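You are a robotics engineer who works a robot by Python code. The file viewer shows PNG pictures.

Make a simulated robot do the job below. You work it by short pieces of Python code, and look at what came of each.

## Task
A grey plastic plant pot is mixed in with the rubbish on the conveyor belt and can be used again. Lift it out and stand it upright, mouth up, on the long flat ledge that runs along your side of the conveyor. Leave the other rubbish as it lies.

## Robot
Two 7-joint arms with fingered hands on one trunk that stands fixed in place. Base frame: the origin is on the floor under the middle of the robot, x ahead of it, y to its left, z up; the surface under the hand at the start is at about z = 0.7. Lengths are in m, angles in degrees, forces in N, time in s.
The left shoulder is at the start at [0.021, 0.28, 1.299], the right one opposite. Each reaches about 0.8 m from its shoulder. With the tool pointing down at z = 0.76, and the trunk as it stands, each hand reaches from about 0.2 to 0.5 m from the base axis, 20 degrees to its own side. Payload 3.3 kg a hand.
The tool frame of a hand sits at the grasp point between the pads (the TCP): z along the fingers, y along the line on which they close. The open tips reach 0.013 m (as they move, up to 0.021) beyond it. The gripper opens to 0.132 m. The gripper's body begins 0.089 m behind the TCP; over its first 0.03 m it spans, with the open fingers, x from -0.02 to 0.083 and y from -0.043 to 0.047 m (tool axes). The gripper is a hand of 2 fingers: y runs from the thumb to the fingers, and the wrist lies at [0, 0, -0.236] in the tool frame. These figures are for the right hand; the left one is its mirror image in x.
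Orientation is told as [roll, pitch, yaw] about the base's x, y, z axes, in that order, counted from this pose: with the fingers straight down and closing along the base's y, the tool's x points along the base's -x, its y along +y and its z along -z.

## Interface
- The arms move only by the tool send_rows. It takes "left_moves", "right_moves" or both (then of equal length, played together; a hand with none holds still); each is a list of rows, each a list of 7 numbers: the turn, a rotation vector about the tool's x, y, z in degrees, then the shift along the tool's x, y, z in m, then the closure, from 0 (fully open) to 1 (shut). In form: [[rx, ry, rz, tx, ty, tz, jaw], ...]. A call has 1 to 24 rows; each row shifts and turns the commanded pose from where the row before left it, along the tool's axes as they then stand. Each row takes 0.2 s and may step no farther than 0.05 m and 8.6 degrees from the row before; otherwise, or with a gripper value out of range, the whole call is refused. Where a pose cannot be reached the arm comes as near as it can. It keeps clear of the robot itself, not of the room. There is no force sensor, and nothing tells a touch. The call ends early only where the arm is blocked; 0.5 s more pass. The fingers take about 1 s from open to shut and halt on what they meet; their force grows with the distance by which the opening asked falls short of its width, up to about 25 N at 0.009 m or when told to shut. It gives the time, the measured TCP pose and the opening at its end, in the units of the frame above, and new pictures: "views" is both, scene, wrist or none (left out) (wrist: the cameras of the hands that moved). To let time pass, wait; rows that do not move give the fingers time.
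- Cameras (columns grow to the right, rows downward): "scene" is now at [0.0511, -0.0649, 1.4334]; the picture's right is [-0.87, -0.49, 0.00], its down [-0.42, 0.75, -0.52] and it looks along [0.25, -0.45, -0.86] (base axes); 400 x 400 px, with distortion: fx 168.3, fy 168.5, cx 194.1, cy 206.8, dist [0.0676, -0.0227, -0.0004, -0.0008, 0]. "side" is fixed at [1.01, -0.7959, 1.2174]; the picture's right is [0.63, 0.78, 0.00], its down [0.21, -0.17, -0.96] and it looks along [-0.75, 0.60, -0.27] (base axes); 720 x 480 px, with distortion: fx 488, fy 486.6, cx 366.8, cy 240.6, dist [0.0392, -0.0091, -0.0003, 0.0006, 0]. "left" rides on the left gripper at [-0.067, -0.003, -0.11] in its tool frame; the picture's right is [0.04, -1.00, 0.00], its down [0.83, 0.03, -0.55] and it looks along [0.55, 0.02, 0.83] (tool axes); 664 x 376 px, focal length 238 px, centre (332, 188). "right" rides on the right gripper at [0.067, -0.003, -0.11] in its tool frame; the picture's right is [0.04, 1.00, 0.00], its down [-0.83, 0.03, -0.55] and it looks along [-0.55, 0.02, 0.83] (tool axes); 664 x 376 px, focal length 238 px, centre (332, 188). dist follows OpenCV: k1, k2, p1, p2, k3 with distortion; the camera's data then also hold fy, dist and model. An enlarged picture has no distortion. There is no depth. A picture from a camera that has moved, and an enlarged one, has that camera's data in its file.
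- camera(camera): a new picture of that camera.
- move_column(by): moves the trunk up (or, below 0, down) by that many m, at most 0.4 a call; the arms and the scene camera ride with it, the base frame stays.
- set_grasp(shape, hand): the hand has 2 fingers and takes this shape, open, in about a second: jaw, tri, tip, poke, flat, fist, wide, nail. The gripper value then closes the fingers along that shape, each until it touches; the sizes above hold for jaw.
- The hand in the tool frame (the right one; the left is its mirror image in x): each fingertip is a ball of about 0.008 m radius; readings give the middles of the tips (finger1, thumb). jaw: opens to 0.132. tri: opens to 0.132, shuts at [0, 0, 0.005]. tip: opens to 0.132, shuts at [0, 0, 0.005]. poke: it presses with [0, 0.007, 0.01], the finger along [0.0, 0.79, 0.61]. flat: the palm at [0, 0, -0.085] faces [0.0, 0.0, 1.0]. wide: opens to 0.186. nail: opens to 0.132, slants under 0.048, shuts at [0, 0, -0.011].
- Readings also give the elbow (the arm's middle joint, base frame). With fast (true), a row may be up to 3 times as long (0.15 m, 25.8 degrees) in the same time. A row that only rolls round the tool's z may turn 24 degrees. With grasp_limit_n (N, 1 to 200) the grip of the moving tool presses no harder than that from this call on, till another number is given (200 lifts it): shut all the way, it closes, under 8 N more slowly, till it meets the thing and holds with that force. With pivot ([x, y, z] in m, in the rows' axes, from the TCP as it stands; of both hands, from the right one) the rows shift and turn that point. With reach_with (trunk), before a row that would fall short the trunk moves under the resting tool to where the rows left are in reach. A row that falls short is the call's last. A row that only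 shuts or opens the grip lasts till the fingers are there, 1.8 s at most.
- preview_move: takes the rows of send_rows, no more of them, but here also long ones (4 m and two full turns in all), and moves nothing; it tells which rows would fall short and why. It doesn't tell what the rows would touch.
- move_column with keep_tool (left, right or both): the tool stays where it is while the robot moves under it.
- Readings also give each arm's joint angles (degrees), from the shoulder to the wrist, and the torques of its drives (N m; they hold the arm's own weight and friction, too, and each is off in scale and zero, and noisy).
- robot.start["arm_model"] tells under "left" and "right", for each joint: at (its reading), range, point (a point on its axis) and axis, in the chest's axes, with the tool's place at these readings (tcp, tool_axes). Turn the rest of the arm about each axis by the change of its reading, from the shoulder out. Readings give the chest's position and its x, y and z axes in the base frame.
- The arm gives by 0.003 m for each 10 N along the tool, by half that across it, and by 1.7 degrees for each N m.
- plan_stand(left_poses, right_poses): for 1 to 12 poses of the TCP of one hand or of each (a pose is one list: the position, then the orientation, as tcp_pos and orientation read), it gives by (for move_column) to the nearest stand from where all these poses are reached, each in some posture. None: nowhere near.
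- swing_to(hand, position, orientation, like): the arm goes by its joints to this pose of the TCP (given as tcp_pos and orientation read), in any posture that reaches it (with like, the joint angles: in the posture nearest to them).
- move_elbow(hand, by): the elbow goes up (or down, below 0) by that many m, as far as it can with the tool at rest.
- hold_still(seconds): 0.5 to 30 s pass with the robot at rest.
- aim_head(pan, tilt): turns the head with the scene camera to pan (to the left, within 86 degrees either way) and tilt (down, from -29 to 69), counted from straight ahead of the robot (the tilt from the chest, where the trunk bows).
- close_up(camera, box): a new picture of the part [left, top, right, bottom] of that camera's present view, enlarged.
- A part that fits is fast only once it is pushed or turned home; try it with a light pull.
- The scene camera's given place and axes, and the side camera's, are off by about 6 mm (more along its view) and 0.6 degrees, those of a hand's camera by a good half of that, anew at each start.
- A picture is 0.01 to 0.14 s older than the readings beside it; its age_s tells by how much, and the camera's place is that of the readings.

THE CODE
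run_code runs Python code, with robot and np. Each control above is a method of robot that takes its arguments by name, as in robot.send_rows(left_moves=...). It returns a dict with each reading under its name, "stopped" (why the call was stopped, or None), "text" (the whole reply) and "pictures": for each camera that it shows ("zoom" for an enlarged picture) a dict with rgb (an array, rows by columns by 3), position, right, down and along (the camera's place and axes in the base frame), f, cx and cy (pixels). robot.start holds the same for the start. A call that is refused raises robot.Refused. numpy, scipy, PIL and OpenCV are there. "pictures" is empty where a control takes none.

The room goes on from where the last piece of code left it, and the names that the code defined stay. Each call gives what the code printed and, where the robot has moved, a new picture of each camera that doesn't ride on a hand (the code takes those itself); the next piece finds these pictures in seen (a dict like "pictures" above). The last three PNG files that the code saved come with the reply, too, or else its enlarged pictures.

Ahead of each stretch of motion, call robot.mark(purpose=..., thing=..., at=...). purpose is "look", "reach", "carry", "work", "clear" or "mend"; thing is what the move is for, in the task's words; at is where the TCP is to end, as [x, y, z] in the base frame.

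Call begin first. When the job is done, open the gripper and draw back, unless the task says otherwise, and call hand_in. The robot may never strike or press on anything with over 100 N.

Request:
begin()

```text
The code runs in /workdir/runs/start0.
time: 0.0
left_tcp_pos: [0.3478, -0.0049, 1.3006]
left_orientation: [0.1, 0.0, 0.0]
left_grip_width: 0.132
left_shape: jaw
left_fingertips: [[-0.0005, 0.0737, 0.0053], [-0.0004, -0.0744, 0.0047]]
left_joint angles: [158.3, -18.4, -135.2, 68.1, -27.5, 82.7, -69.8]
left_joint torques: [9.59, 7.68, 0.62, -5.36, 0.11, -0.02, -0.02]
left_elbow: [0.14, 0.1678, 1.5411]
right_tcp_pos: [0.3503, -0.4567, 1.1999]
right_orientation: [0.1, 0.0, -0.1]
right_grip_width: 0.1318
right_shape: jaw
right_fingertips: [[0.0002, 0.0735, 0.0051], [0.0001, -0.074, 0.0049]]
right_joint angles: [-18.8, 142.7, 16.1, 96.0, -69.7, 46.9, 32.0]
right_joint torques: [7.89, 7.96, 3.06, -2.9, -0.24, 0.09, 0.05]
right_elbow: [0.1265, -0.4508, 1.514]
trunk travel left (down, up): [-0.58, 0.181]
chest position: [0.0057, -0.0022, 1.2982]
chest axes: [[1.0, 0.0, -0.0097], [0.0, 1.0, 0.0022], [0.0097, -0.0022, 1.0]]
head pan, tilt: [-60.5, 58.8]
at 0 s; pictures: scene, side
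```

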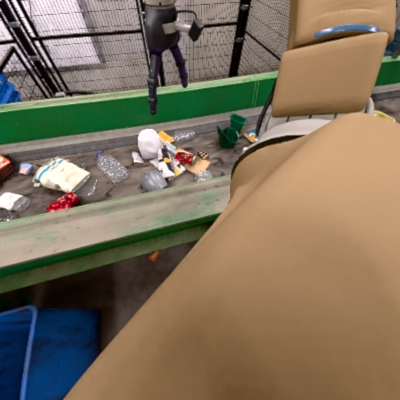

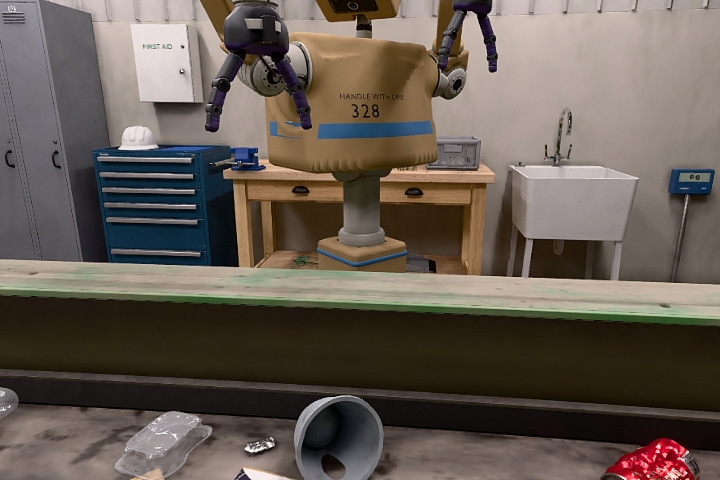

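```python
from PIL import Image
import json
print(robot.start.keys())
for k,v in robot.start['pictures'].items():
    print(k,{a:b for a,b in v.items() if a!='rgb'})
print(json.dumps(robot.start['arm_model'],default=str))
z1=robot.close_up(camera='side',box=[250,360,430,480])
z2=robot.close_up(camera='scene',box=[110,120,230,220])
def sv(p,n): Image.fromarray(p['rgb']).save(n)
sv(z1['pictures']['zoom'],'z1.png'); sv(z2['pictures']['zoom'],'z2.png')
for z in (z1,z2): print({a:b for a,b in z['pictures']['zoom'].items() if a!='rgb'}, z['pictures']['zoom']['rgb'].shape)
r=robot.camera(camera='right'); sv(r['pictures']['right'],'r0.png'); print({a:b for a,b in r['pictures']['right'].items() if a!='rgb'})
```

```text
dict_keys(['stopped', 'text', 'time', 'left_tcp_pos', 'left_orientation', 'left_grip_width', 'left_shape', 'left_fingertips', 'left_joint angles', 'left_joint torques', 'left_elbow', 'right_tcp_pos', 'right_orientation', 'right_grip_width', 'right_shape', 'right_fingertips', 'right_joint angles', 'right_joint torques', 'right_elbow', 'trunk travel left (down, up)', 'chest position', 'chest axes', 'head pan, tilt', 'pictures', 'arm_model'])
scene {'position': array([ 0.0511, -0.0649,  1.4334]), 'right': array([-0.8707, -0.4918,  0.0014]), 'down': array([-0.4222,  0.746 , -0.5151]), 'along': array([ 0.2522, -0.4491, -0.8572]), 'f': 168.3, 'cx': 194.1, 'cy': 206.8, 'fy': 168.5, 'dist': array([ 0.0676, -0.0227, -0.0004, -0.0008,  0.    ]), 'model': 'radial', 'age_s': 0.118}
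right {'position': array([ 0.2838, -0.4598,  1.3098]), 'right': array([-4.110e-02,  9.992e-01,  8.000e-04]), 'down': array([0.8331, 0.0339, 0.552 ]), 'along': array([ 0.5515,  0.0234, -0.8338]), 'f': 237.5, 'cx': 332.0, 'cy': 188.0, 'age_s': 0.133}
left {'position': array([ 0.4138, -0.0071,  1.4107]), 'right': array([-0.0428, -0.999 , -0.002 ]), 'down': array([-0.8321,  0.0346,  0.5536]), 'along': array([-0.5531,  0.0254, -0.8327]), 'f': 237.5, 'cx': 332.0, 'cy': 188.0, 'age_s': 0.121}
side {'position': array([ 1.01  , -0.7959,  1.2174]), 'right': array([0.626 , 0.7799, 0.    ]), 'down': array([ 0.209 , -0.1677, -0.9634]), 'along': array([-0.7513,  0.6031, -0.2679]), 'f': 488.0, 'cx': 366.8, 'cy': 240.6, 'fy': 486.6, 'dist': array([ 0.0392, -0.0091, -0.0003,  0.0006,  0.    ]), 'model': 'radial', 'age_s': 0.113}
{"left": {"at": [158.29, -18.39, -135.2, 68.05, -27.53, 82.74, -69.78], "range": [[-66.0, 170.0], [-23.0, 147.0], [-147.0, 147.0], [2.0, 144.0], [-84.0, 84.0], [-115.0, 115.0], [-172.0, 172.0]], "point": [[0.0163, 0.217, 0.0005], [0.0163, 0.283, 0.0003], [0.0467, 0.2556, 0.0775], [0.1341, 0.1728, 0.2444], [0.2692, 0.0254, 0.2523], [0.3351, 0.0011, 0.2442], [0.3358, 0.0009, 0.1892]], "axis": [[0.0, -1.0, 0.0022], [-0.9301, 0.0008, 0.3672], [-0.3485, 0.3136, -0.8833], [0.7376, 0.6732, -0.052], [-0.1071, 0.0405, -0.9934], [0.346, 0.9382, 0.001], [-0.0117, 0.0033, 0.9999]], "slides": [false, false, false, false, false, false, false], "tcp": [0.3379, 0.0003, 0.0079], "tool_axes": [[-0.9999, 0.0004, -0.0117], [0.0004, 1.0, -0.0032], [0.0117, -0.0033, -0.9999]]}, "right": {"at": [-18.81, 142.74, 16.07, 95.98, -69.75, 46.85, 31.97], "range": [[-66.0, 170.0], [-23.0, 147.0], [-147.0, 147.0], [2.0, 144.0], [-84.0, 84.0], [-115.0, 115.0], [-172.0, 172.0]], "point": [[0.0163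, -0.2114, 0.0014], [0.0163, -0.2774, 0.0015], [0.0385, -0.3302, 0.0675], [0.1176, -0.447, 0.2173], [0.3123, -0.4076, 0.1932], [0.3402, -0.4516, 0.1453], [0.3408, -0.4518, 0.0903]], "axis": [[0.0, -1.0, 0.0022], [-0.9475, 0.0007, 0.3197], [0.2544, -0.6038, 0.7554], [-0.0763, 0.7662, 0.6381], [0.3535, -0.5776, 0.7358], [0.8483, 0.5295, 0.0081], [0.0117, -0.0035, -0.9999]], "slides": [false, false, false, false, false, false, false], "tcp": [0.343, -0.4524, -0.091], "tool_axes": [[-0.9999, -0.0001, -0.0117], [-0.0001, 1.0, -0.0035], [0.0117, -0.0035, -0.9999]]}}
{'position': array([ 1.01  , -0.7959,  1.2174]), 'right': array([0.626 , 0.7799, 0.    ]), 'down': array([ 0.209 , -0.1677, -0.9634]), 'along': array([-0.7513,  0.6031, -0.2679]), 'f': 1958.5, 'cx': 467.0, 'cy': -476.1, 'age_s': 0.113} (482, 720, 3)
{'position': array([ 0.0511, -0.0649,  1.4334]), 'right': array([-0.8707, -0.4918,  0.0014]), 'down': array([-0.4222,  0.746 , -0.5151]), 'along': array([ 0.2522, -0.4491, -0.8572]), 'f': 568.0, 'cx': 279.0, 'cy': 321.4, 'age_s': 0.118} (400, 400, 3)
{'position': array([ 0.2838, -0.4598,  1.3098]), 'right': array([-4.110e-02,  9.992e-01,  8.000e-04]), 'down': array([0.8331, 0.0339, 0.552 ]), 'along': array([ 0.5515,  0.0234, -0.8338]), 'f': 237.5, 'cx': 332.0, 'cy': 188.0, 'age_s': 0.133}
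at 0 s; pictures: z1.png, z2.png, r0.png
```

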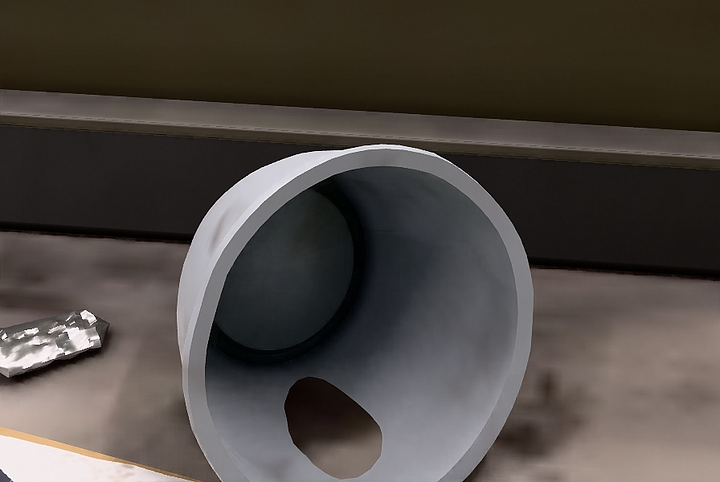

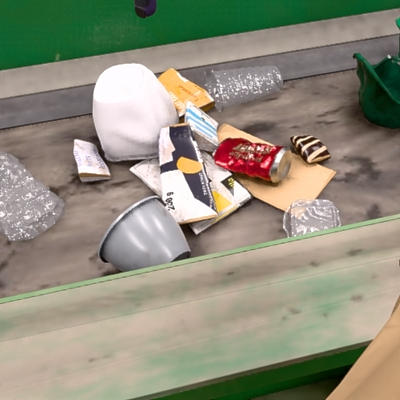

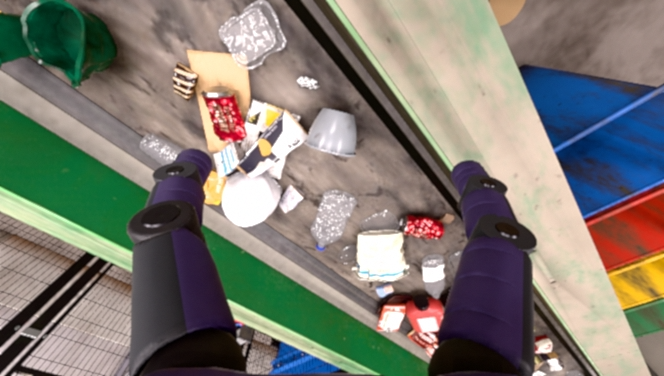

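```python
P={}
def zoom(cam,box,name):
    z=robot.close_up(camera=cam,box=box)['pictures']['zoom']; P[name]=z; sv(z,name+'.png'); print(name,{a:b for a,b in z.items() if a!='rgb'},z['rgb'].shape); return z
P['z1']=z1['pictures']['zoom'];P['z2']=z2['pictures']['zoom'];P['r0']=r['pictures']['right']
zoom('right',[272,90,392,180],'rz')
l=robot.camera(camera='left')['pictures']['left'];P['l0']=l; sv(l,'l0.png')
zoom('scene',[130,160,180,210],'sz')
```

```text
rz {'position': array([ 0.2838, -0.4598,  1.3098]), 'right': array([-4.110e-02,  9.992e-01,  8.000e-04]), 'down': array([0.8331, 0.0339, 0.552 ]), 'along': array([ 0.5515,  0.0234, -0.8338]), 'f': 992.0, 'cx': 332.0, 'cy': 409.4, 'age_s': 0.133} (376, 664, 3)
sz {'position': array([ 0.0511, -0.0649,  1.4334]), 'right': array([-0.8707, -0.4918,  0.0014]), 'down': array([-0.4222,  0.746 , -0.5151]), 'along': array([ 0.2522, -0.4491, -0.8572]), 'f': 1355.4, 'cx': 511.7, 'cy': 373.9, 'age_s': 0.118} (400, 400, 3)
at 0 s; pictures: rz.png, l0.png, sz.png
```

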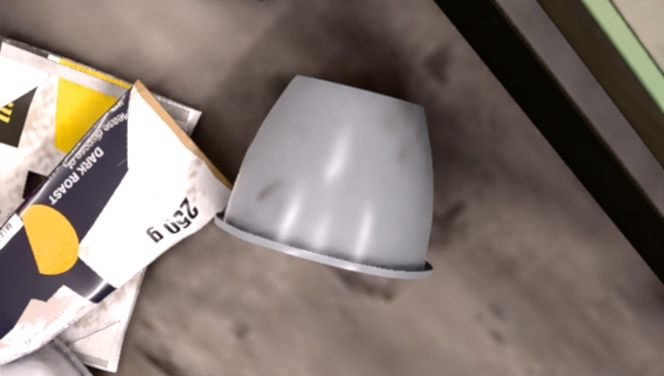

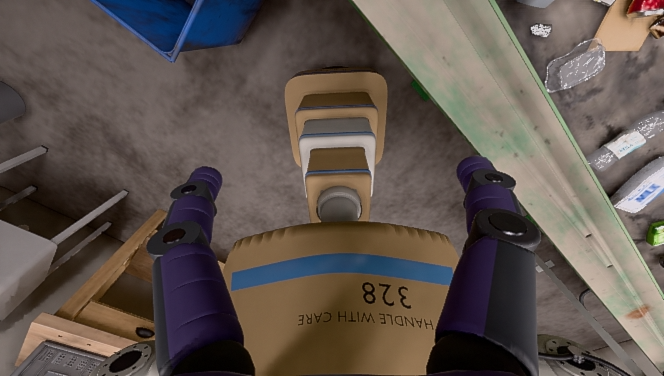

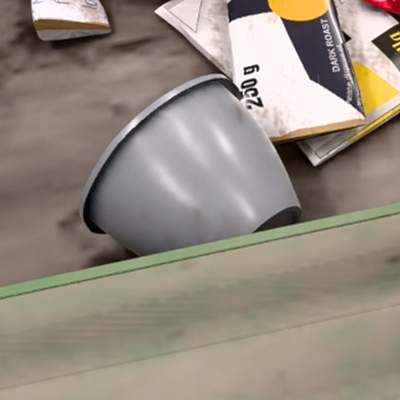

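```python
import cv2
from scipy.optimize import least_squares
from scipy.spatial.transform import Rotation as Rot
np.set_printoptions(precision=4,suppress=True)
P['scene0']=robot.start['pictures']['scene'];P['side0']=robot.start['pictures']['side']
def ray(p,u,v):
    fy=p.get('fy',p['f'])
    if 'dist' in p and p['dist'] is not None:
        K=np.array([[p['f'],0,p['cx']],[0,fy,p['cy']],[0,0,1.]])
        x,y=cv2.undistortPoints(np.array([[[u,v]]],float),K,np.array(p['dist'],float))[0,0]
    else: x,y=(u-p['cx'])/p['f'],(v-p['cy'])/fy
    d=x*np.array(p['right'])+y*np.array(p['down'])+np.array(p['along'])
    return np.array(p['position']),d/np.linalg.norm(d)
def onz(p,u,v,z):
    o,d=ray(p,u,v); return o+d*(z-o[2])/d[2]
def proj(p,X):
    X=np.atleast_2d(X)-p['position']; z=X@p['along']; x=X@p['right']/z; y=X@p['down']/z
    if 'dist' in p and p['dist'] is not None:
        k1,k2,p1,p2,k3=p['dist']; r2=x*x+y*y; s=1+k1*r2+k2*r2**2+k3*r2**3
        x,y=x*s+2*p1*x*y+p2*(r2+2*x*x), y*s+p1*(r2+2*y*y)+2*p2*x*y
    return np.stack([x*p['f']+p['cx'],y*p.get('fy',p['f'])+p['cy']],1)
def tri(obs):
    A=np.zeros((3,3));b=np.zeros(3);R=[]
    for p,u,v in obs:
        o,d=ray(p,u,v);M=np.eye(3)-np.outer(d,d);A+=M;b+=M@o;R.append((o,M))
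    X=np.linalg.solve(A,b); return X,[float(np.linalg.norm(M@(X-o))) for o,M in R]
def circ(c,a,r,n=360):
    a=a/np.linalg.norm(a);e1=np.cross(a,[0,0,1.]) if abs(a[2])<.95 else np.cross(a,[1.,0,0]);e1/=np.linalg.norm(e1);e2=np.cross(a,e1)
    t=np.linspace(0,2*np.pi,n,endpoint=False)
    return c+r*(np.outer(np.cos(t),e1)+np.outer(np.sin(t),e2))
pts={'z1':[(385,145),(440,157),(495,203),(525,255),(534,305),(522,385),(495,440),(467,481),(218,481),(190,415),(183,365),(200,295),(235,230),(290,180)],
'rz':[(216,220),(432,268),(400,278),(320,264),(260,245)],
'sz':[(222,74),(190,79),(150,100),(110,145),(85,190),(81,215)]}
def ax(az,el): return np.array([np.cos(az)*np.cos(el),np.sin(az)*np.cos(el),np.sin(el)])
def res(x):
    C=circ(x[:3],ax(x[3],x[4]),x[5],1440);o=[]
    for k,v in pts.items():
        q=proj(P[k],C); dist=np.linalg.norm(x[:3]-P[k]['position'])
        for p in v:o.append(np.min(np.linalg.norm(q-p,axis=1))*dist/P[k]['f'])
    return o
s=least_squares(res,[.5,-.45,.76,-.2,.2,.06],diff_step=1e-3);print(s.x,np.degrees(s.x[3:5]),np.array(res(s.x)))
print('foil',tri([(P['side0'],260,445),(P['r0'],307,82),(P['l0'],541,30)]))
print('base centre',tri([(P['rz'],361,91),(P['z1'],275,262)]))
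```

```text
[ 0.5294 -0.455   0.7544 -0.2119  0.2445  0.0671] [-12.1416  14.0065] [0.0018 0.0002 0.0023 0.0014 0.0009 0.0002 0.0001 0.002  0.0005 0.0008
 0.0007 0.0002 0.0009 0.0007 0.0003 0.0013 0.0019 0.0018 0.0013 0.0019
 0.0013 0.0009 0.001  0.0007 0.0007]
foil (array([ 0.3908, -0.5169,  0.7032]), [0.0033258283546780906, 0.004426599547923865, 0.004986428002179022])
base centre (array([ 0.445 , -0.4373,  0.7313]), [0.0015424558614954152, 0.0015424558614952962])
at 0 s; pictures: none, as the robot has not moved
```

```python
def big(p,name,k=2):
    im=Image.fromarray(p['rgb']); im.resize((im.width*k,im.height*k),Image.LANCZOS).save(name)
big(P['r0'],'r0b.png');big(P['l0'],'l0b.png')
zoom('side',[170,0,380,140],'hz')
```

```text
hz {'position': array([ 1.01  , -0.7959,  1.2174]), 'right': array([0.626 , 0.7799, 0.    ]), 'down': array([ 0.209 , -0.1677, -0.9634]), 'along': array([-0.7513,  0.6031, -0.2679]), 'f': 1684.1, 'cx': 674.3, 'cy': 826.2, 'age_s': 0.113} (482, 720, 3)
at 0 s; pictures: r0b.png, l0b.png, hz.png
```

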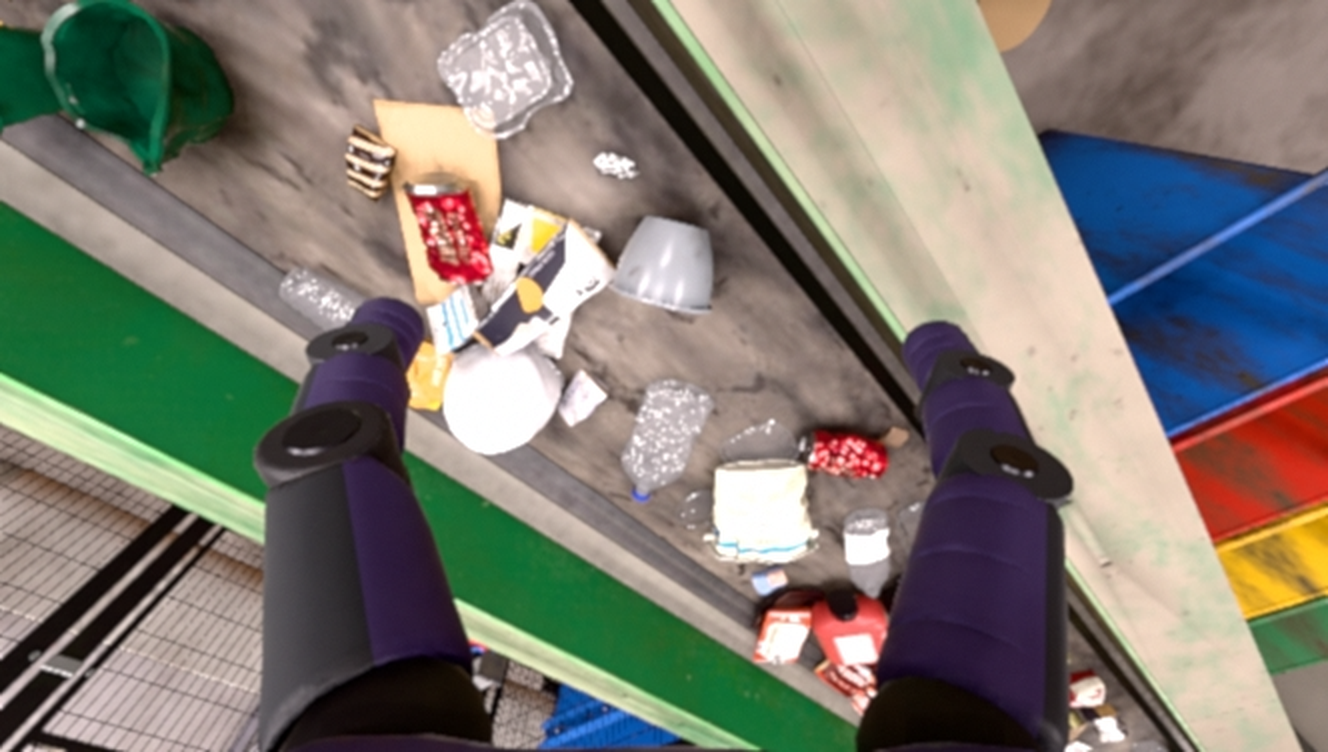

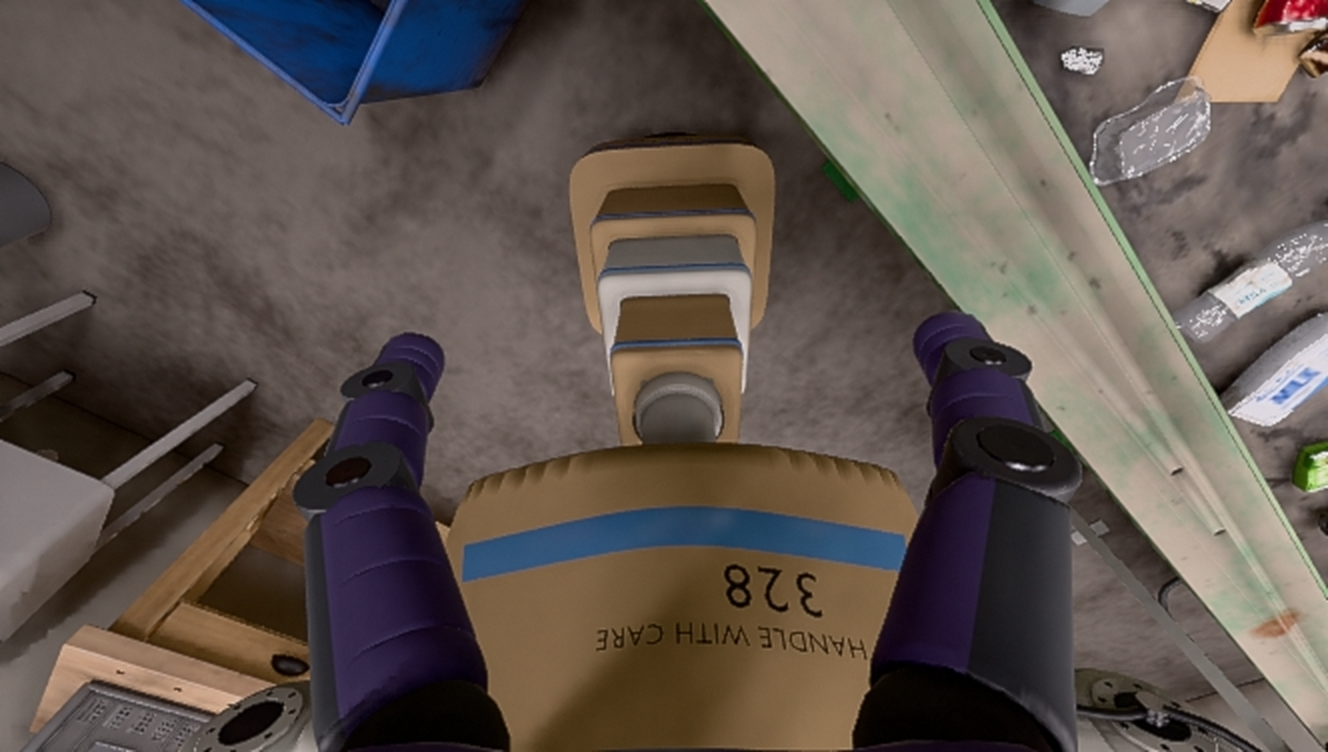

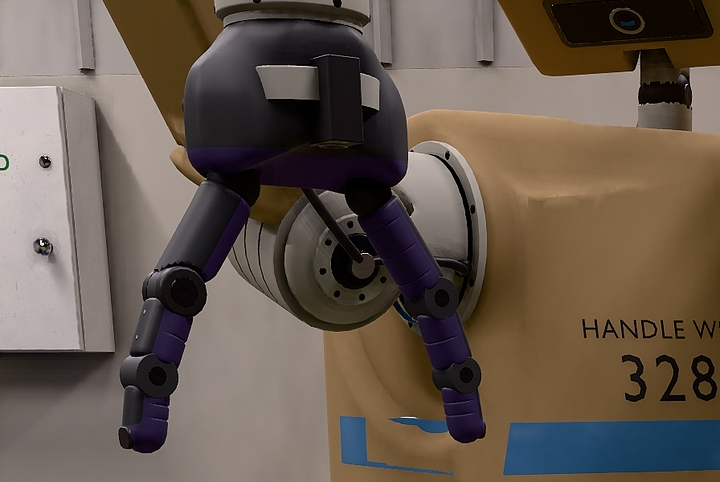

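```python
big(P['scene0'],'s0b.png',3);big(P['side0'],'d0b.png',2)
```

```text
at 0 s; pictures: s0b.png, d0b.png
```

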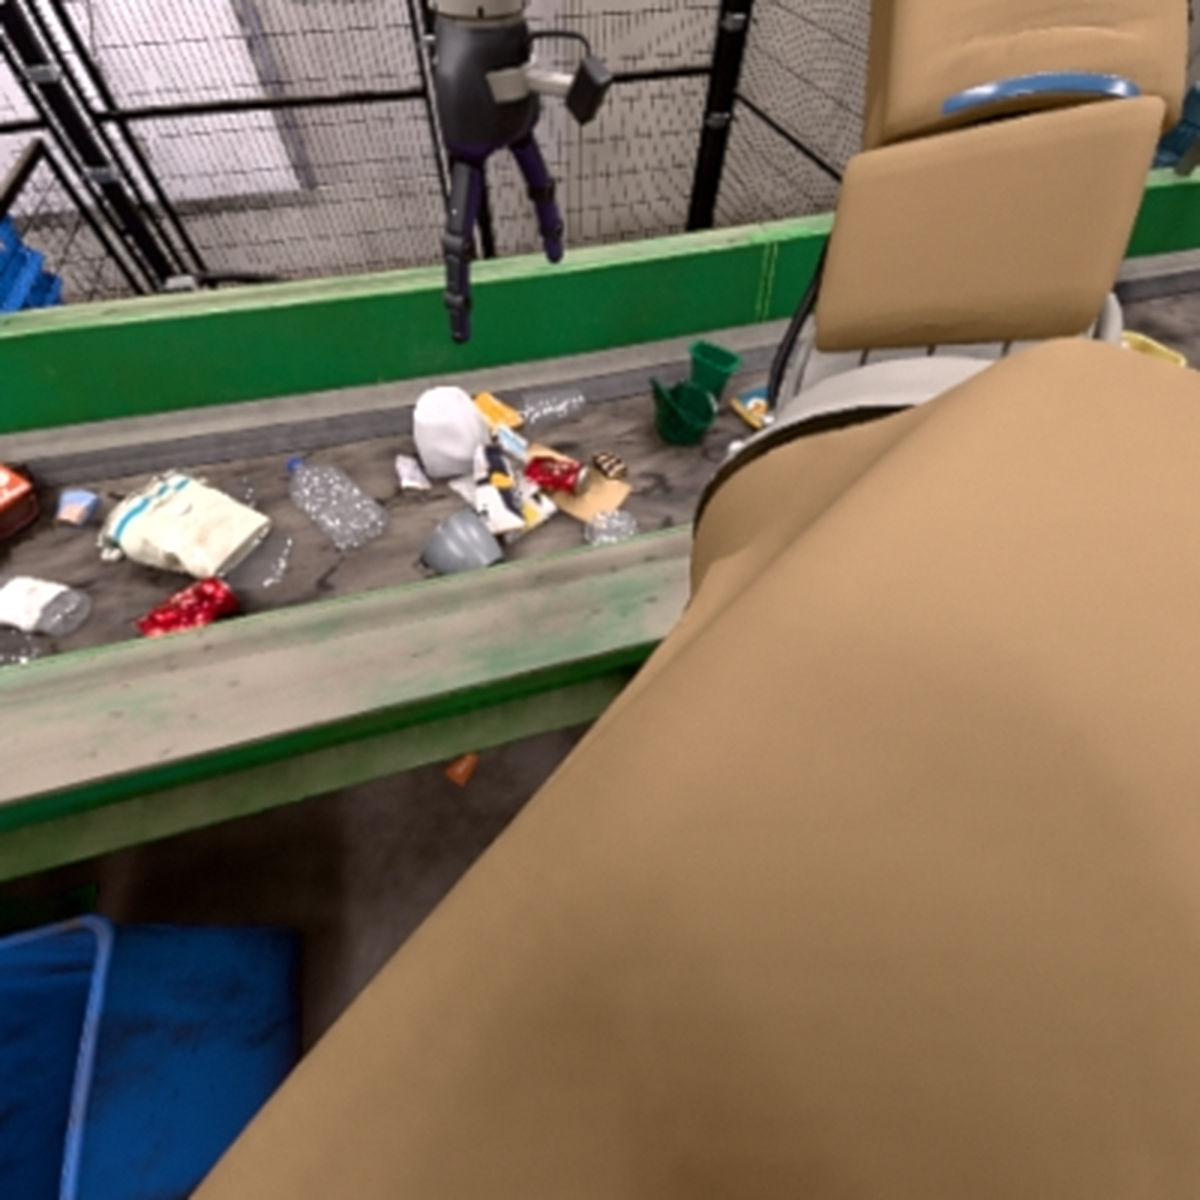

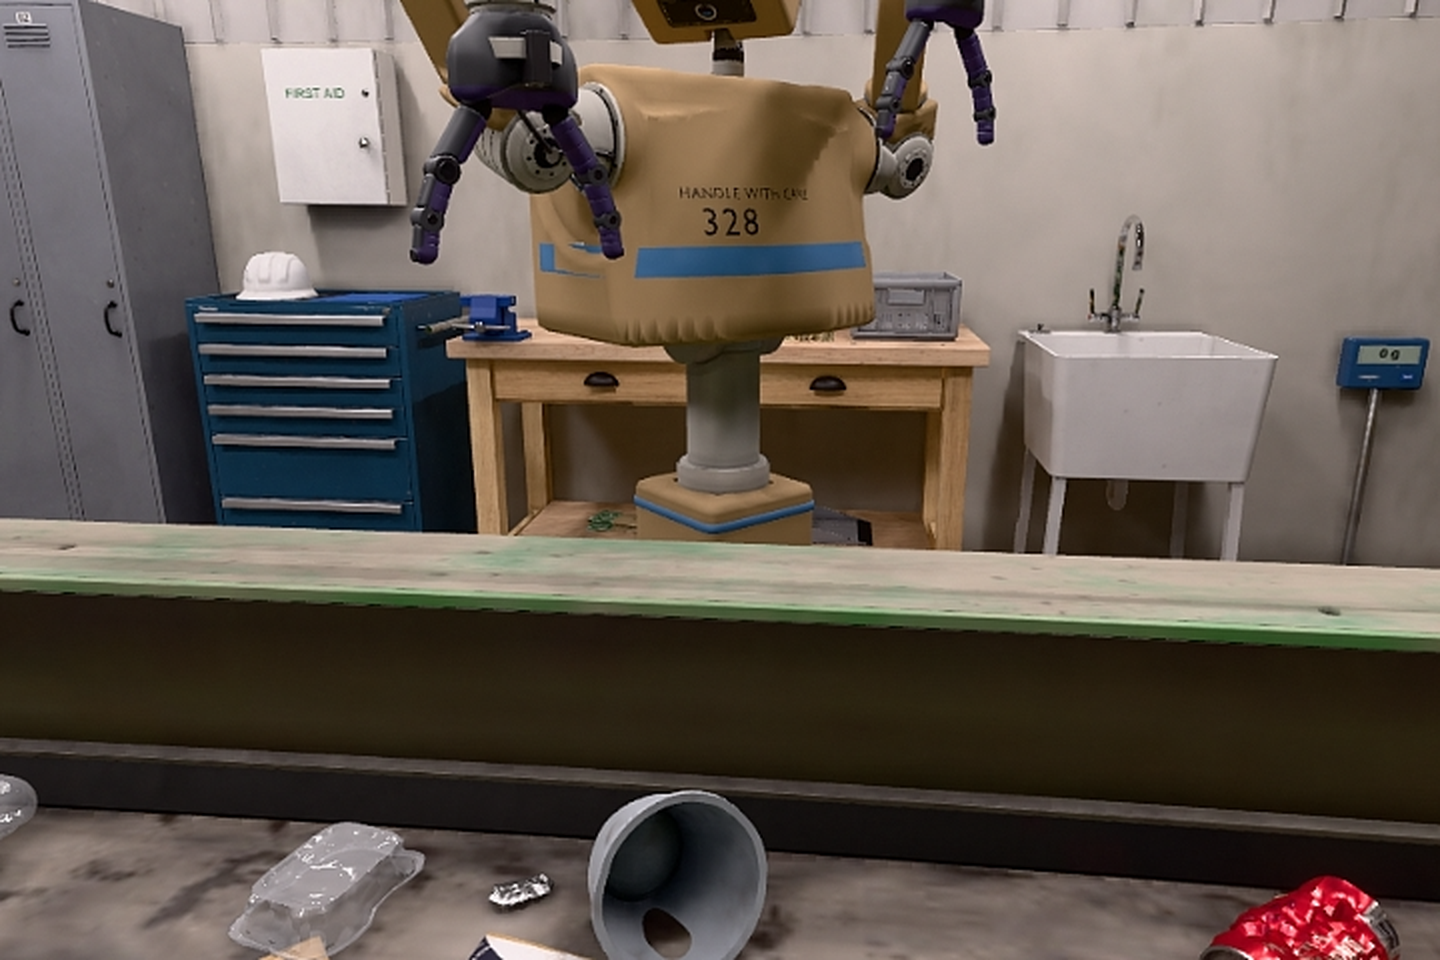

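```python
inner={'r0':[(668/2,0),(915/2,328/2),(1195/2,745/2)],'l0':[(990/2,0),(1110/2,205/2),(1328/2,575/2)],'scene0':[(0,671/3),(420/3,580/3),(690/3,525/3)],'side0':[(0,579/2),(700/2,603/2),(1400/2,637/2)]}
outer={'r0':[(977/2,0),(1110/2,303/2),(1295/2,745/2)],'l0':[(700/2,0),(940/2,290/2),(1310/2,745/2)],'scene0':[(0,805/3),(330/3,722/3),(660/3,638/3)],'side0':[(0,518/2),(700/2,540/2),(1400/2,566/2)]}
def fitline(obs):
    def f(x):
        th,off,z=x; t=np.array([np.cos(th),np.sin(th),0]);n=np.array([np.sin(th),-np.cos(th),0]);p0=n*off+[0,0,z];o=[]
        for k,v in obs.items():
            for u,w in v:
                c,d=ray(P[k],u,w);m=np.cross(d,t);m/=np.linalg.norm(m);o.append(m@(c-p0))
        return o
    s=least_squares(f,[.8,.4,.9]);print(np.degrees(s.x[0]),s.x[1:],np.array(f(s.x)));return s.x
LI=fitline(inner);LO=fitline(outer)
for k in ('r0','l0','scene0','side0'):
    print(k,[onz(P[k],u,v,LI[2])[:2] for u,v in inner[k]],[onz(P[k],u,v,LI[2])[:2] for u,v in outer[k]])
print('spot',tri([(P['side0'],1330/2,611/2),(P['r0'],1105/2,562/2)]))
print('bag corner',tri([(P['rz'],137,80),(P['sz'],365,122),(P['side0'],487/2,935/2)]))
print('bag corner2',tri([(P['rz'],231,186),(P['sz'],272,141)]))
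print('bag 250',tri([(P['rz'],172,220),(P['sz'],253,88)]))
print('mag corner',tri([(P['rz'],201,111),(P['sz'],313,165)]))
```

```text
45.305758414994386 [0.5116 0.8948] [-0.0127 -0.0184  0.0124  0.0052  0.0074  0.0172 -0.004  -0.002  -0.008
  0.0024  0.0003  0.0033]
44.8326250145516 [0.346  0.8927] [-0.0033 -0.0043  0.0043  0.0027  0.0045  0.0015 -0.0034 -0.0027 -0.0001
  0.002  -0.001  -0.0015]
r0 [array([ 0.2484, -0.4582]), array([ 0.4918, -0.204 ]), array([1.4677, 0.7385])] [array([ 0.2397, -0.2458]), array([ 0.4578, -0.0274]), array([1.4594, 0.9552])]
l0 [array([ 0.4447, -0.2859]), array([ 0.2672, -0.4687]), array([-0.4081, -1.1667])] [array([ 0.4553, -0.0386]), array([ 0.1778, -0.3171]), array([-1.187 , -1.6698])]
scene0 [array([0.7434, 0.0312]), array([ 0.4226, -0.2966]), array([ 0.155 , -0.5563])] [array([0.601 , 0.1165]), array([ 0.3857, -0.0988]), array([ 0.1149, -0.3719])]
side0 [array([-0.0499, -0.7866]), array([ 0.3898, -0.3347]), array([0.7806, 0.0497])] [array([-0.2705, -0.774 ]), array([ 0.2579, -0.2358]), array([0.7218, 0.2276])]
spot (array([0.7404, 0.0582, 0.9355]), [0.037275417621268826, 0.037275417621268986])
bag corner (array([ 0.4474, -0.5658,  0.7221]), [0.0005029005620640222, 0.001631364772480075, 0.0011734486649264792])
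bag corner2 (array([ 0.5005, -0.5151,  0.7251]), [0.00795066958866483, 0.007950669588664885])
bag 250 (array([ 0.5318, -0.5498,  0.7249]), [0.0005174019100665961, 0.0005174019100665034])
mag corner (array([ 0.4731, -0.5326,  0.6942]), [0.0007505611431672044, 0.0007505611431673066])
at 0 s; pictures: none, as the robot has not moved
```

```python
zoom('right',[295,100,371,165],'rz2')
big(P['rz2'],'rz2b.png',2)
hz=P['hz']
def onx(p,u,v,x):
    o,d=ray(p,u,v); return o+d*(x-o[0])/d[0]
tcp=np.array(robot.start['right_tcp_pos'])
for n,(u,v) in dict(tipL=(146,437),j3L=(150,375),j2L=(175,290),j1L=(232,185),tipR=(465,426),j3R=(456,374),j2R=(432,297),j1R=(368,197),palm=(300,186)).items():
    print(n,onx(hz,u,v,tcp[0])-tcp)
zoom('scene',[130,0,215,85],'hs')
```

```text
rz2 {'position': array([ 0.2838, -0.4598,  1.3098]), 'right': array([-0.0411,  0.9992,  0.0008]), 'down': array([0.8331, 0.0339, 0.552 ]), 'along': array([ 0.5515,  0.0234, -0.8338]), 'f': 1373.6, 'cx': 326.2, 'cy': 509.0, 'age_s': 0.133} (376, 664, 3)
tipL [ 0.     -0.0761 -0.0125]
j3L [ 0.     -0.0725  0.0111]
j2L [ 0.     -0.0596  0.043 ]
j1L [ 0.     -0.0329  0.0831]
tipR [ 0.      0.0707 -0.0118]
j3R [0.     0.0669 0.0107]
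j2R [0.     0.0562 0.0428]
j1R [0.     0.0272 0.0819]
palm [ 0.     -0.0035  0.0844]
hs {'position': array([ 0.0511, -0.0649,  1.4334]), 'right': array([-0.8707, -0.4918,  0.0014]), 'down': array([-0.4222,  0.746 , -0.5151]), 'along': array([ 0.2522, -0.4491, -0.8572]), 'f': 818.3, 'cx': 300.9, 'cy': 963.1, 'age_s': 0.118} (400, 400, 3)
at 0 s; pictures: rz2.png, rz2b.png, hs.png
```

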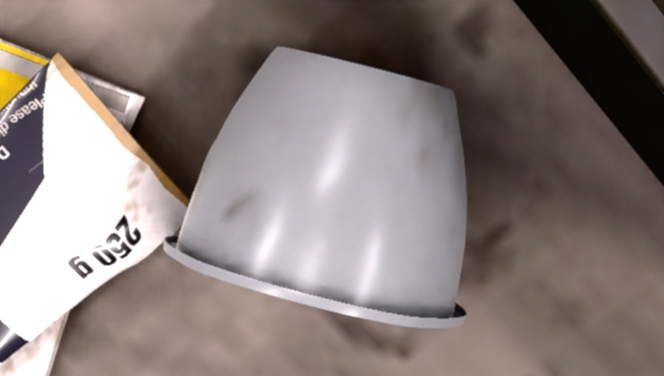

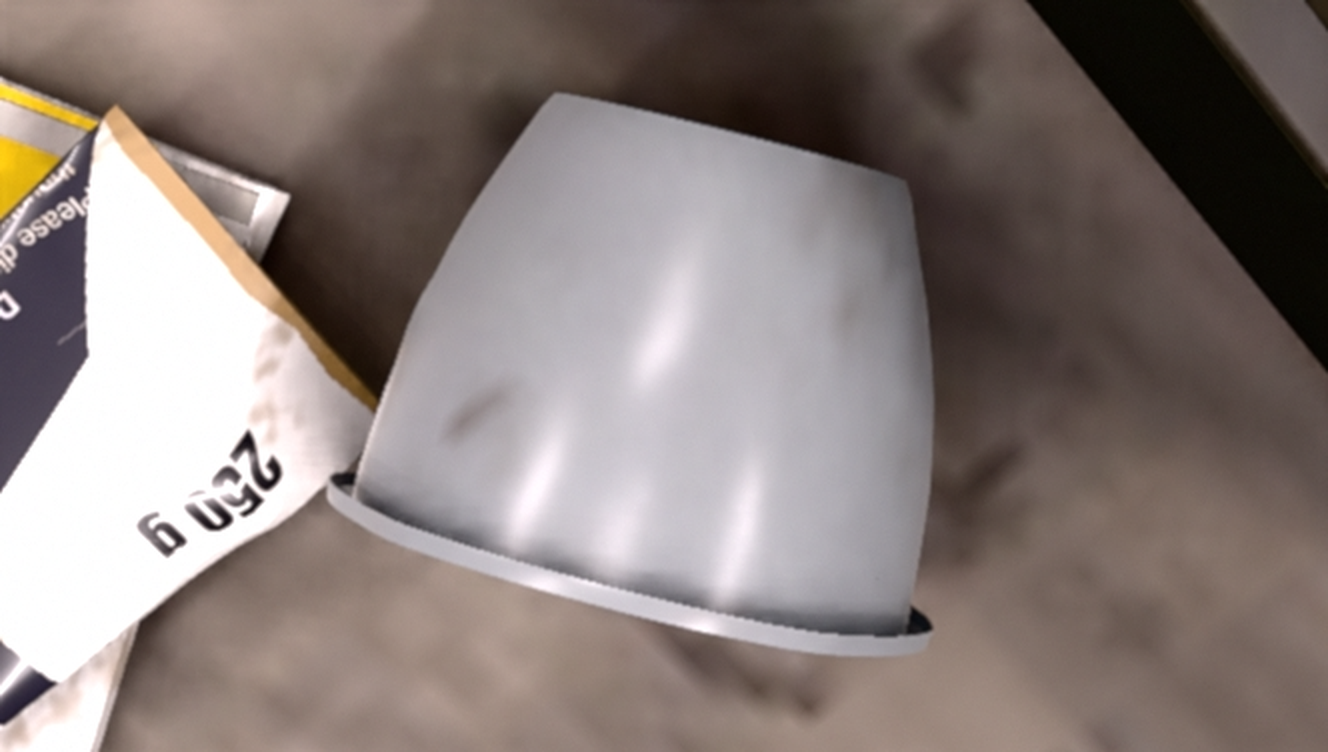

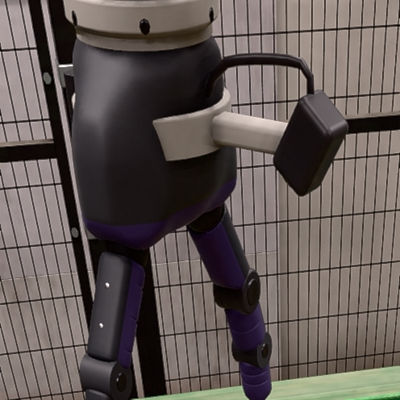

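```python
AM=robot.start['arm_model']['right']
def fk(q,chest,allp=False):
    cp,cR=chest
    R=np.eye(3);t=np.zeros(3);pts=[]
    for i in range(7):
        p=np.array(AM['point'][i]);a=np.array(AM['axis'][i]);a=a/np.linalg.norm(a)
        pts.append(cp+cR@(R@p+t))
        Ri=Rot.from_rotvec(a*np.radians(q[i]-AM['at'][i])).as_matrix()
        t=R@(p-Ri@p)+t;R=R@Ri
    pos=cp+cR@(R@np.array(AM['tcp'])+t);Rt=cR@R@np.array(AM['tool_axes']).T
    return (pos,Rt,np.array(pts)) if allp else (pos,Rt)
def chest_of(r): return np.array(r['chest position']),np.array(r['chest axes']).T
C0=chest_of(robot.start)
print(fk(robot.start['right_joint angles'],C0))
R0=np.diag([-1.,1,-1])
def o2R(o): return Rot.from_euler('xyz',o,degrees=True).as_matrix()@R0
def R2o(R): return Rot.from_matrix(R@R0.T).as_euler('xyz',degrees=True)
# pot fit: rim circle, base circle, mid-wall
rim={'z1':pts['z1'],'sz':pts['sz'],'rz2':[(164,244),(200,271),(275,297),(350,318),(425,328),(466,317)]}
base={'rz2':[(278,47),(365,66),(453,91)],'sz':[(301,208),(292,206),(270,215),(255,231)]}
def dcurve(k,C,v):
    q=proj(P[k],C);a=q;b=np.roll(q,-1,0);o=[]
    for p in v:
        t=np.clip(((p-a)*(b-a)).sum(1)/((b-a)**2).sum(1),0,1);o.append(np.min(np.linalg.norm(a+(b-a)*t[:,None]-p,axis=1)))
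    return np.array(o)*np.linalg.norm(C.mean(0)-P[k]['position'])/P[k]['f']
def res2(x):
    a=ax(x[3],x[4]);o=[]
    sh={'rz2':np.zeros(3),'z1':x[8]*P['z1']['right']+x[9]*P['z1']['down'],'sz':x[10]*P['sz']['right']+x[11]*P['sz']['down']}
    for k,v in rim.items(): o+=list(dcurve(k,circ(x[:3]+sh[k],a,x[5]),np.array(v)))
    for k,v in base.items(): o+=list(dcurve(k,circ(x[:3]-a*x[6]+sh[k],a,x[7]),np.array(v)))
    o+=list(0.1*(x[8:]-[-.003,.006,0,0]))
    return np.array(o)
s=least_squares(res2,[.53,-.455,.758,-.21,.24,.067,.095,.038,0,0,0,0],x_scale=[.01]*3+[.1,.1]+[.01]*7);X=s.x;print(X,np.degrees(X[3:5]),res2(X))
```

```text
(array([ 0.3479, -0.4539,  1.2028]), array([[-1.    , -0.0006,  0.0023],
       [-0.0006,  1.    ,  0.0005],
       [-0.0023,  0.0005, -1.    ]]))
[ 0.5291 -0.4539  0.7626 -0.2043  0.2709  0.0668  0.0903  0.0367 -0.0009
  0.0075  0.0009  0.005 ] [-11.708   15.5235] [0.0014 0.0003 0.0015 0.0005 0.0002 0.0001 0.     0.0016 0.0005 0.0007
 0.0006 0.0002 0.0003 0.     0.001  0.0001 0.0022 0.0001 0.001  0.0008
 0.0005 0.0006 0.0002 0.001  0.0004 0.0008 0.0006 0.0004 0.0003 0.0005
 0.0005 0.001  0.0008 0.0002 0.0002 0.0001 0.0005]
at 0 s; pictures: none, as the robot has not moved
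```

```python
A=ax(X[3],X[4]);RC=X[:3].copy()
G=RC-0.035*A;print(G)
def graspR(al,az=np.degrees(X[3])): return o2R([0,al,az])
print(graspR(10)[:,2])
def placeR(e,th): return o2R([0,-(90-e),th])
print(placeR(25,30))
for al in (0,5,10,15,20):
    o=robot.plan_stand(right_poses=[list(G)+[0,al,-11.7]]); print(al,o['text'])
RNG=np.array(AM['range'])
def ik(pos,R,chest,q0,w=0.002):
    def f(q):
        p,Rt=fk(q,chest);return np.r_[(p-pos)*10,Rot.from_matrix(Rt@R.T).as_rotvec(),w*np.radians(q-q0)]
    s=least_squares(f,np.clip(q0,RNG[:,0]+1,RNG[:,1]-1),bounds=(RNG[:,0],RNG[:,1]));e=f(s.x)
    return s.x,np.linalg.norm(e[:3])/10,np.degrees(np.linalg.norm(e[3:6]))
q0=np.array(robot.start['right_joint angles'])
for dz in (-.18,-.22,-.26,-.30):
    ch=(C0[0]+[0,0,dz],C0[1])
    for al in (0,5,10,15):
        q,e1,e2=ik(G,graspR(al),ch,q0);print(dz,al,q.round(0),round(e1,4),round(e2,1),fk(q,ch,1)[2][3])
```

```text
[ 0.4961 -0.4471  0.7532]
[-0.17    0.0352 -0.9848]
[[-0.366  -0.5     0.7849]
 [-0.2113  0.866   0.4532]
 [-0.9063  0.     -0.4226]]
0 by: -0.4
5 by: -0.4
10 by: -0.3
15 by: None
20 by: None
-0.18 0 [-66. 147.  12.  78. -18.  22.  65.] 0.0138 11.7 [ 0.2597 -0.4334  1.1927]
-0.18 5 [-66. 147.  12.  77. -19.  24.  65.] 0.0171 15.3 [ 0.2597 -0.4334  1.1927]
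-0.18 10 [-66. 147.  12.  76. -19.  27.  65.] 0.0202 18.9 [ 0.2597 -0.4334  1.1927]
-0.18 15 [-66. 147.  12.  75. -19.  29.  65.] 0.0233 22.7 [ 0.2597 -0.4334  1.1927]
-0.22 0 [-66. 147.  21.  71. -34.  31.  57.] 0.0053 6.9 [ 0.2614 -0.4298  1.1548]
-0.22 5 [-66. 147.  20.  69. -33.  34.  57.] 0.0082 10.8 [ 0.2612 -0.4301  1.1546]
-0.22 10 [-66. 147.  19.  69. -32.  37.  57.] 0.0111 14.8 [ 0.2611 -0.4304  1.1544]
-0.22 15 [-66. 147.  18.  68. -31.  39.  58.] 0.0139 18.9 [ 0.2609 -0.4308  1.1542]
-0.26 0 [-66. 147.  31.  63. -51.  35.  46.] 0.0026 4.2 [ 0.2627 -0.426   1.1178]
-0.26 5 [-66. 147.  30.  62. -50.  38.  46.] 0.005 8.4 [ 0.2626 -0.4264  1.1174]
-0.26 10 [-66. 147.  29.  61. -49.  41.  46.] 0.0075 12.6 [ 0.2624 -0.4268  1.117 ]
-0.26 15 [-66. 147.  27.  61. -47.  43.  46.] 0.0099 16.9 [ 0.2623 -0.4273  1.1166]
-0.3 0 [-66. 147.  42.  56. -67.  34.  35.] 0.002 3.5 [ 0.2636 -0.4224  1.0816]
-0.3 5 [-66. 147.  41.  55. -67.  37.  34.] 0.0044 7.9 [ 0.2635 -0.4227  1.0813]
-0.3 10 [-66. 147.  40.  55. -66.  39.  34.] 0.0068 12.3 [ 0.2635 -0.4231  1.0809]
-0.3 15 [-66. 147.  39.  54. -66.  41.  34.] 0.0092 16.6 [ 0.2634 -0.4234  1.0804]
at 0 s; pictures: scene, side
```

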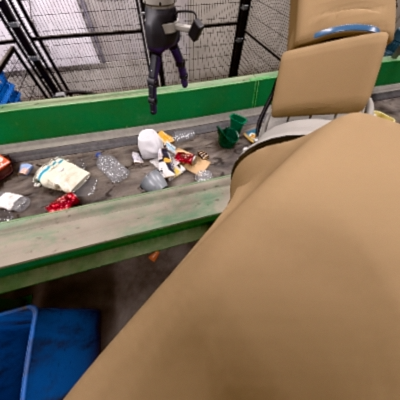

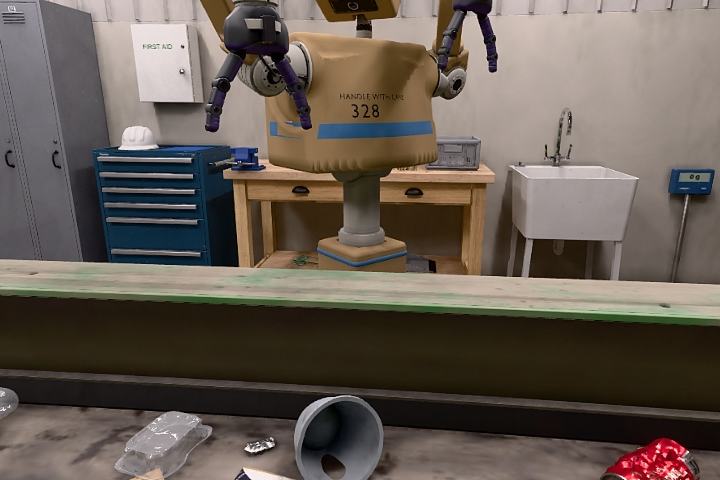

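```python
rng=np.random.default_rng(0)
def margin(q): return np.min(np.minimum(q-RNG[:,0],RNG[:,1]-q))
def allik(pos,R,ch,n=40):
    out=[]
    for i in range(n):
        q,e1,e2=ik(pos,R,ch,rng.uniform(RNG[:,0],RNG[:,1]),w=0.0002)
        if e1<5e-4 and e2<.2 and all(np.abs(q-o).max()>18 for o in out): out.append(q)
    return sorted(out,key=lambda q:q[2])
import time;t0=time.time()
for dz in (-.22,-.30):
    ch=(C0[0]+[0,0,dz],C0[1])
    for al in (0,8):
        print('dz',dz,'al',al)
        for q in allik(G,graspR(al),ch,30): print('  ',q.round(0),round(margin(q)),fk(q,ch,1)[2][3].round(3))
print(time.time()-t0)
```

```text
dz -0.22 al 0
   [ 103.   27. -147.   49.  -54.   40.   41.] 0 [ 0.286 -0.4    1.114]
   [  94.   25. -125.   28.  -76.   31.   17.] 8 [ 0.296 -0.381  1.078]
   [  53.   18.   -5.   55.   41. -113. -128.] 2 [ 0.259 -0.367  0.931]
   [  50.   14.   19.   61.  -15. -112.  -87.] 3 [ 0.253 -0.358  0.917]
   [  66.   23.   21.   25.  -77. -101.  -31.] 7 [ 0.274 -0.404  0.996]
   [  83.   12.   28.    2.   77.  -63. -170.] 0 [ 0.305 -0.352  1.066]
   [ 98.  11. 131.  41.  65.  36. 134.] 16 [ 0.304 -0.356  1.098]
   [105.  11. 147.  54.  42.  44. 114.] 0 [ 0.301 -0.353  1.127]
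dz -0.22 al 8
   [  79.   13.    3.    2.   44.  -89. -136.] 0 [ 0.305 -0.349  1.053]
   [  59.   17.    7.   42.    4. -110. -101.] 5 [ 0.274 -0.367  0.958]
   [  60.   17.   14.   41.  -15. -110.  -85.] 5 [ 0.274 -0.371  0.962]
dz -0.3 al 0
   [ 107.   25. -138.   37.  -77.   42.   22.] 7 [ 0.289 -0.385  1.057]
   [ 88.  27.   3.   3. -84. -92. -22.] 0 [ 0.281 -0.415  1.015]
   [104.  15. 126.  30.  82.  40. 148.] 2 [ 0.294 -0.375  1.047]
   [115.  11. 143.  56.  49.  50. 118.] 4 [ 0.289 -0.35   1.095]
dz -0.3 al 8
   [  87.   13.   -9.    2.   54. -102. -145.] 0 [ 0.308 -0.341  1.011]
   [  78.   22.   23.   18.  -55. -115.  -49.] 0 [ 0.288 -0.398  0.969]
56.11639928817749
at 0 s; pictures: none, as the robot has not moved
```

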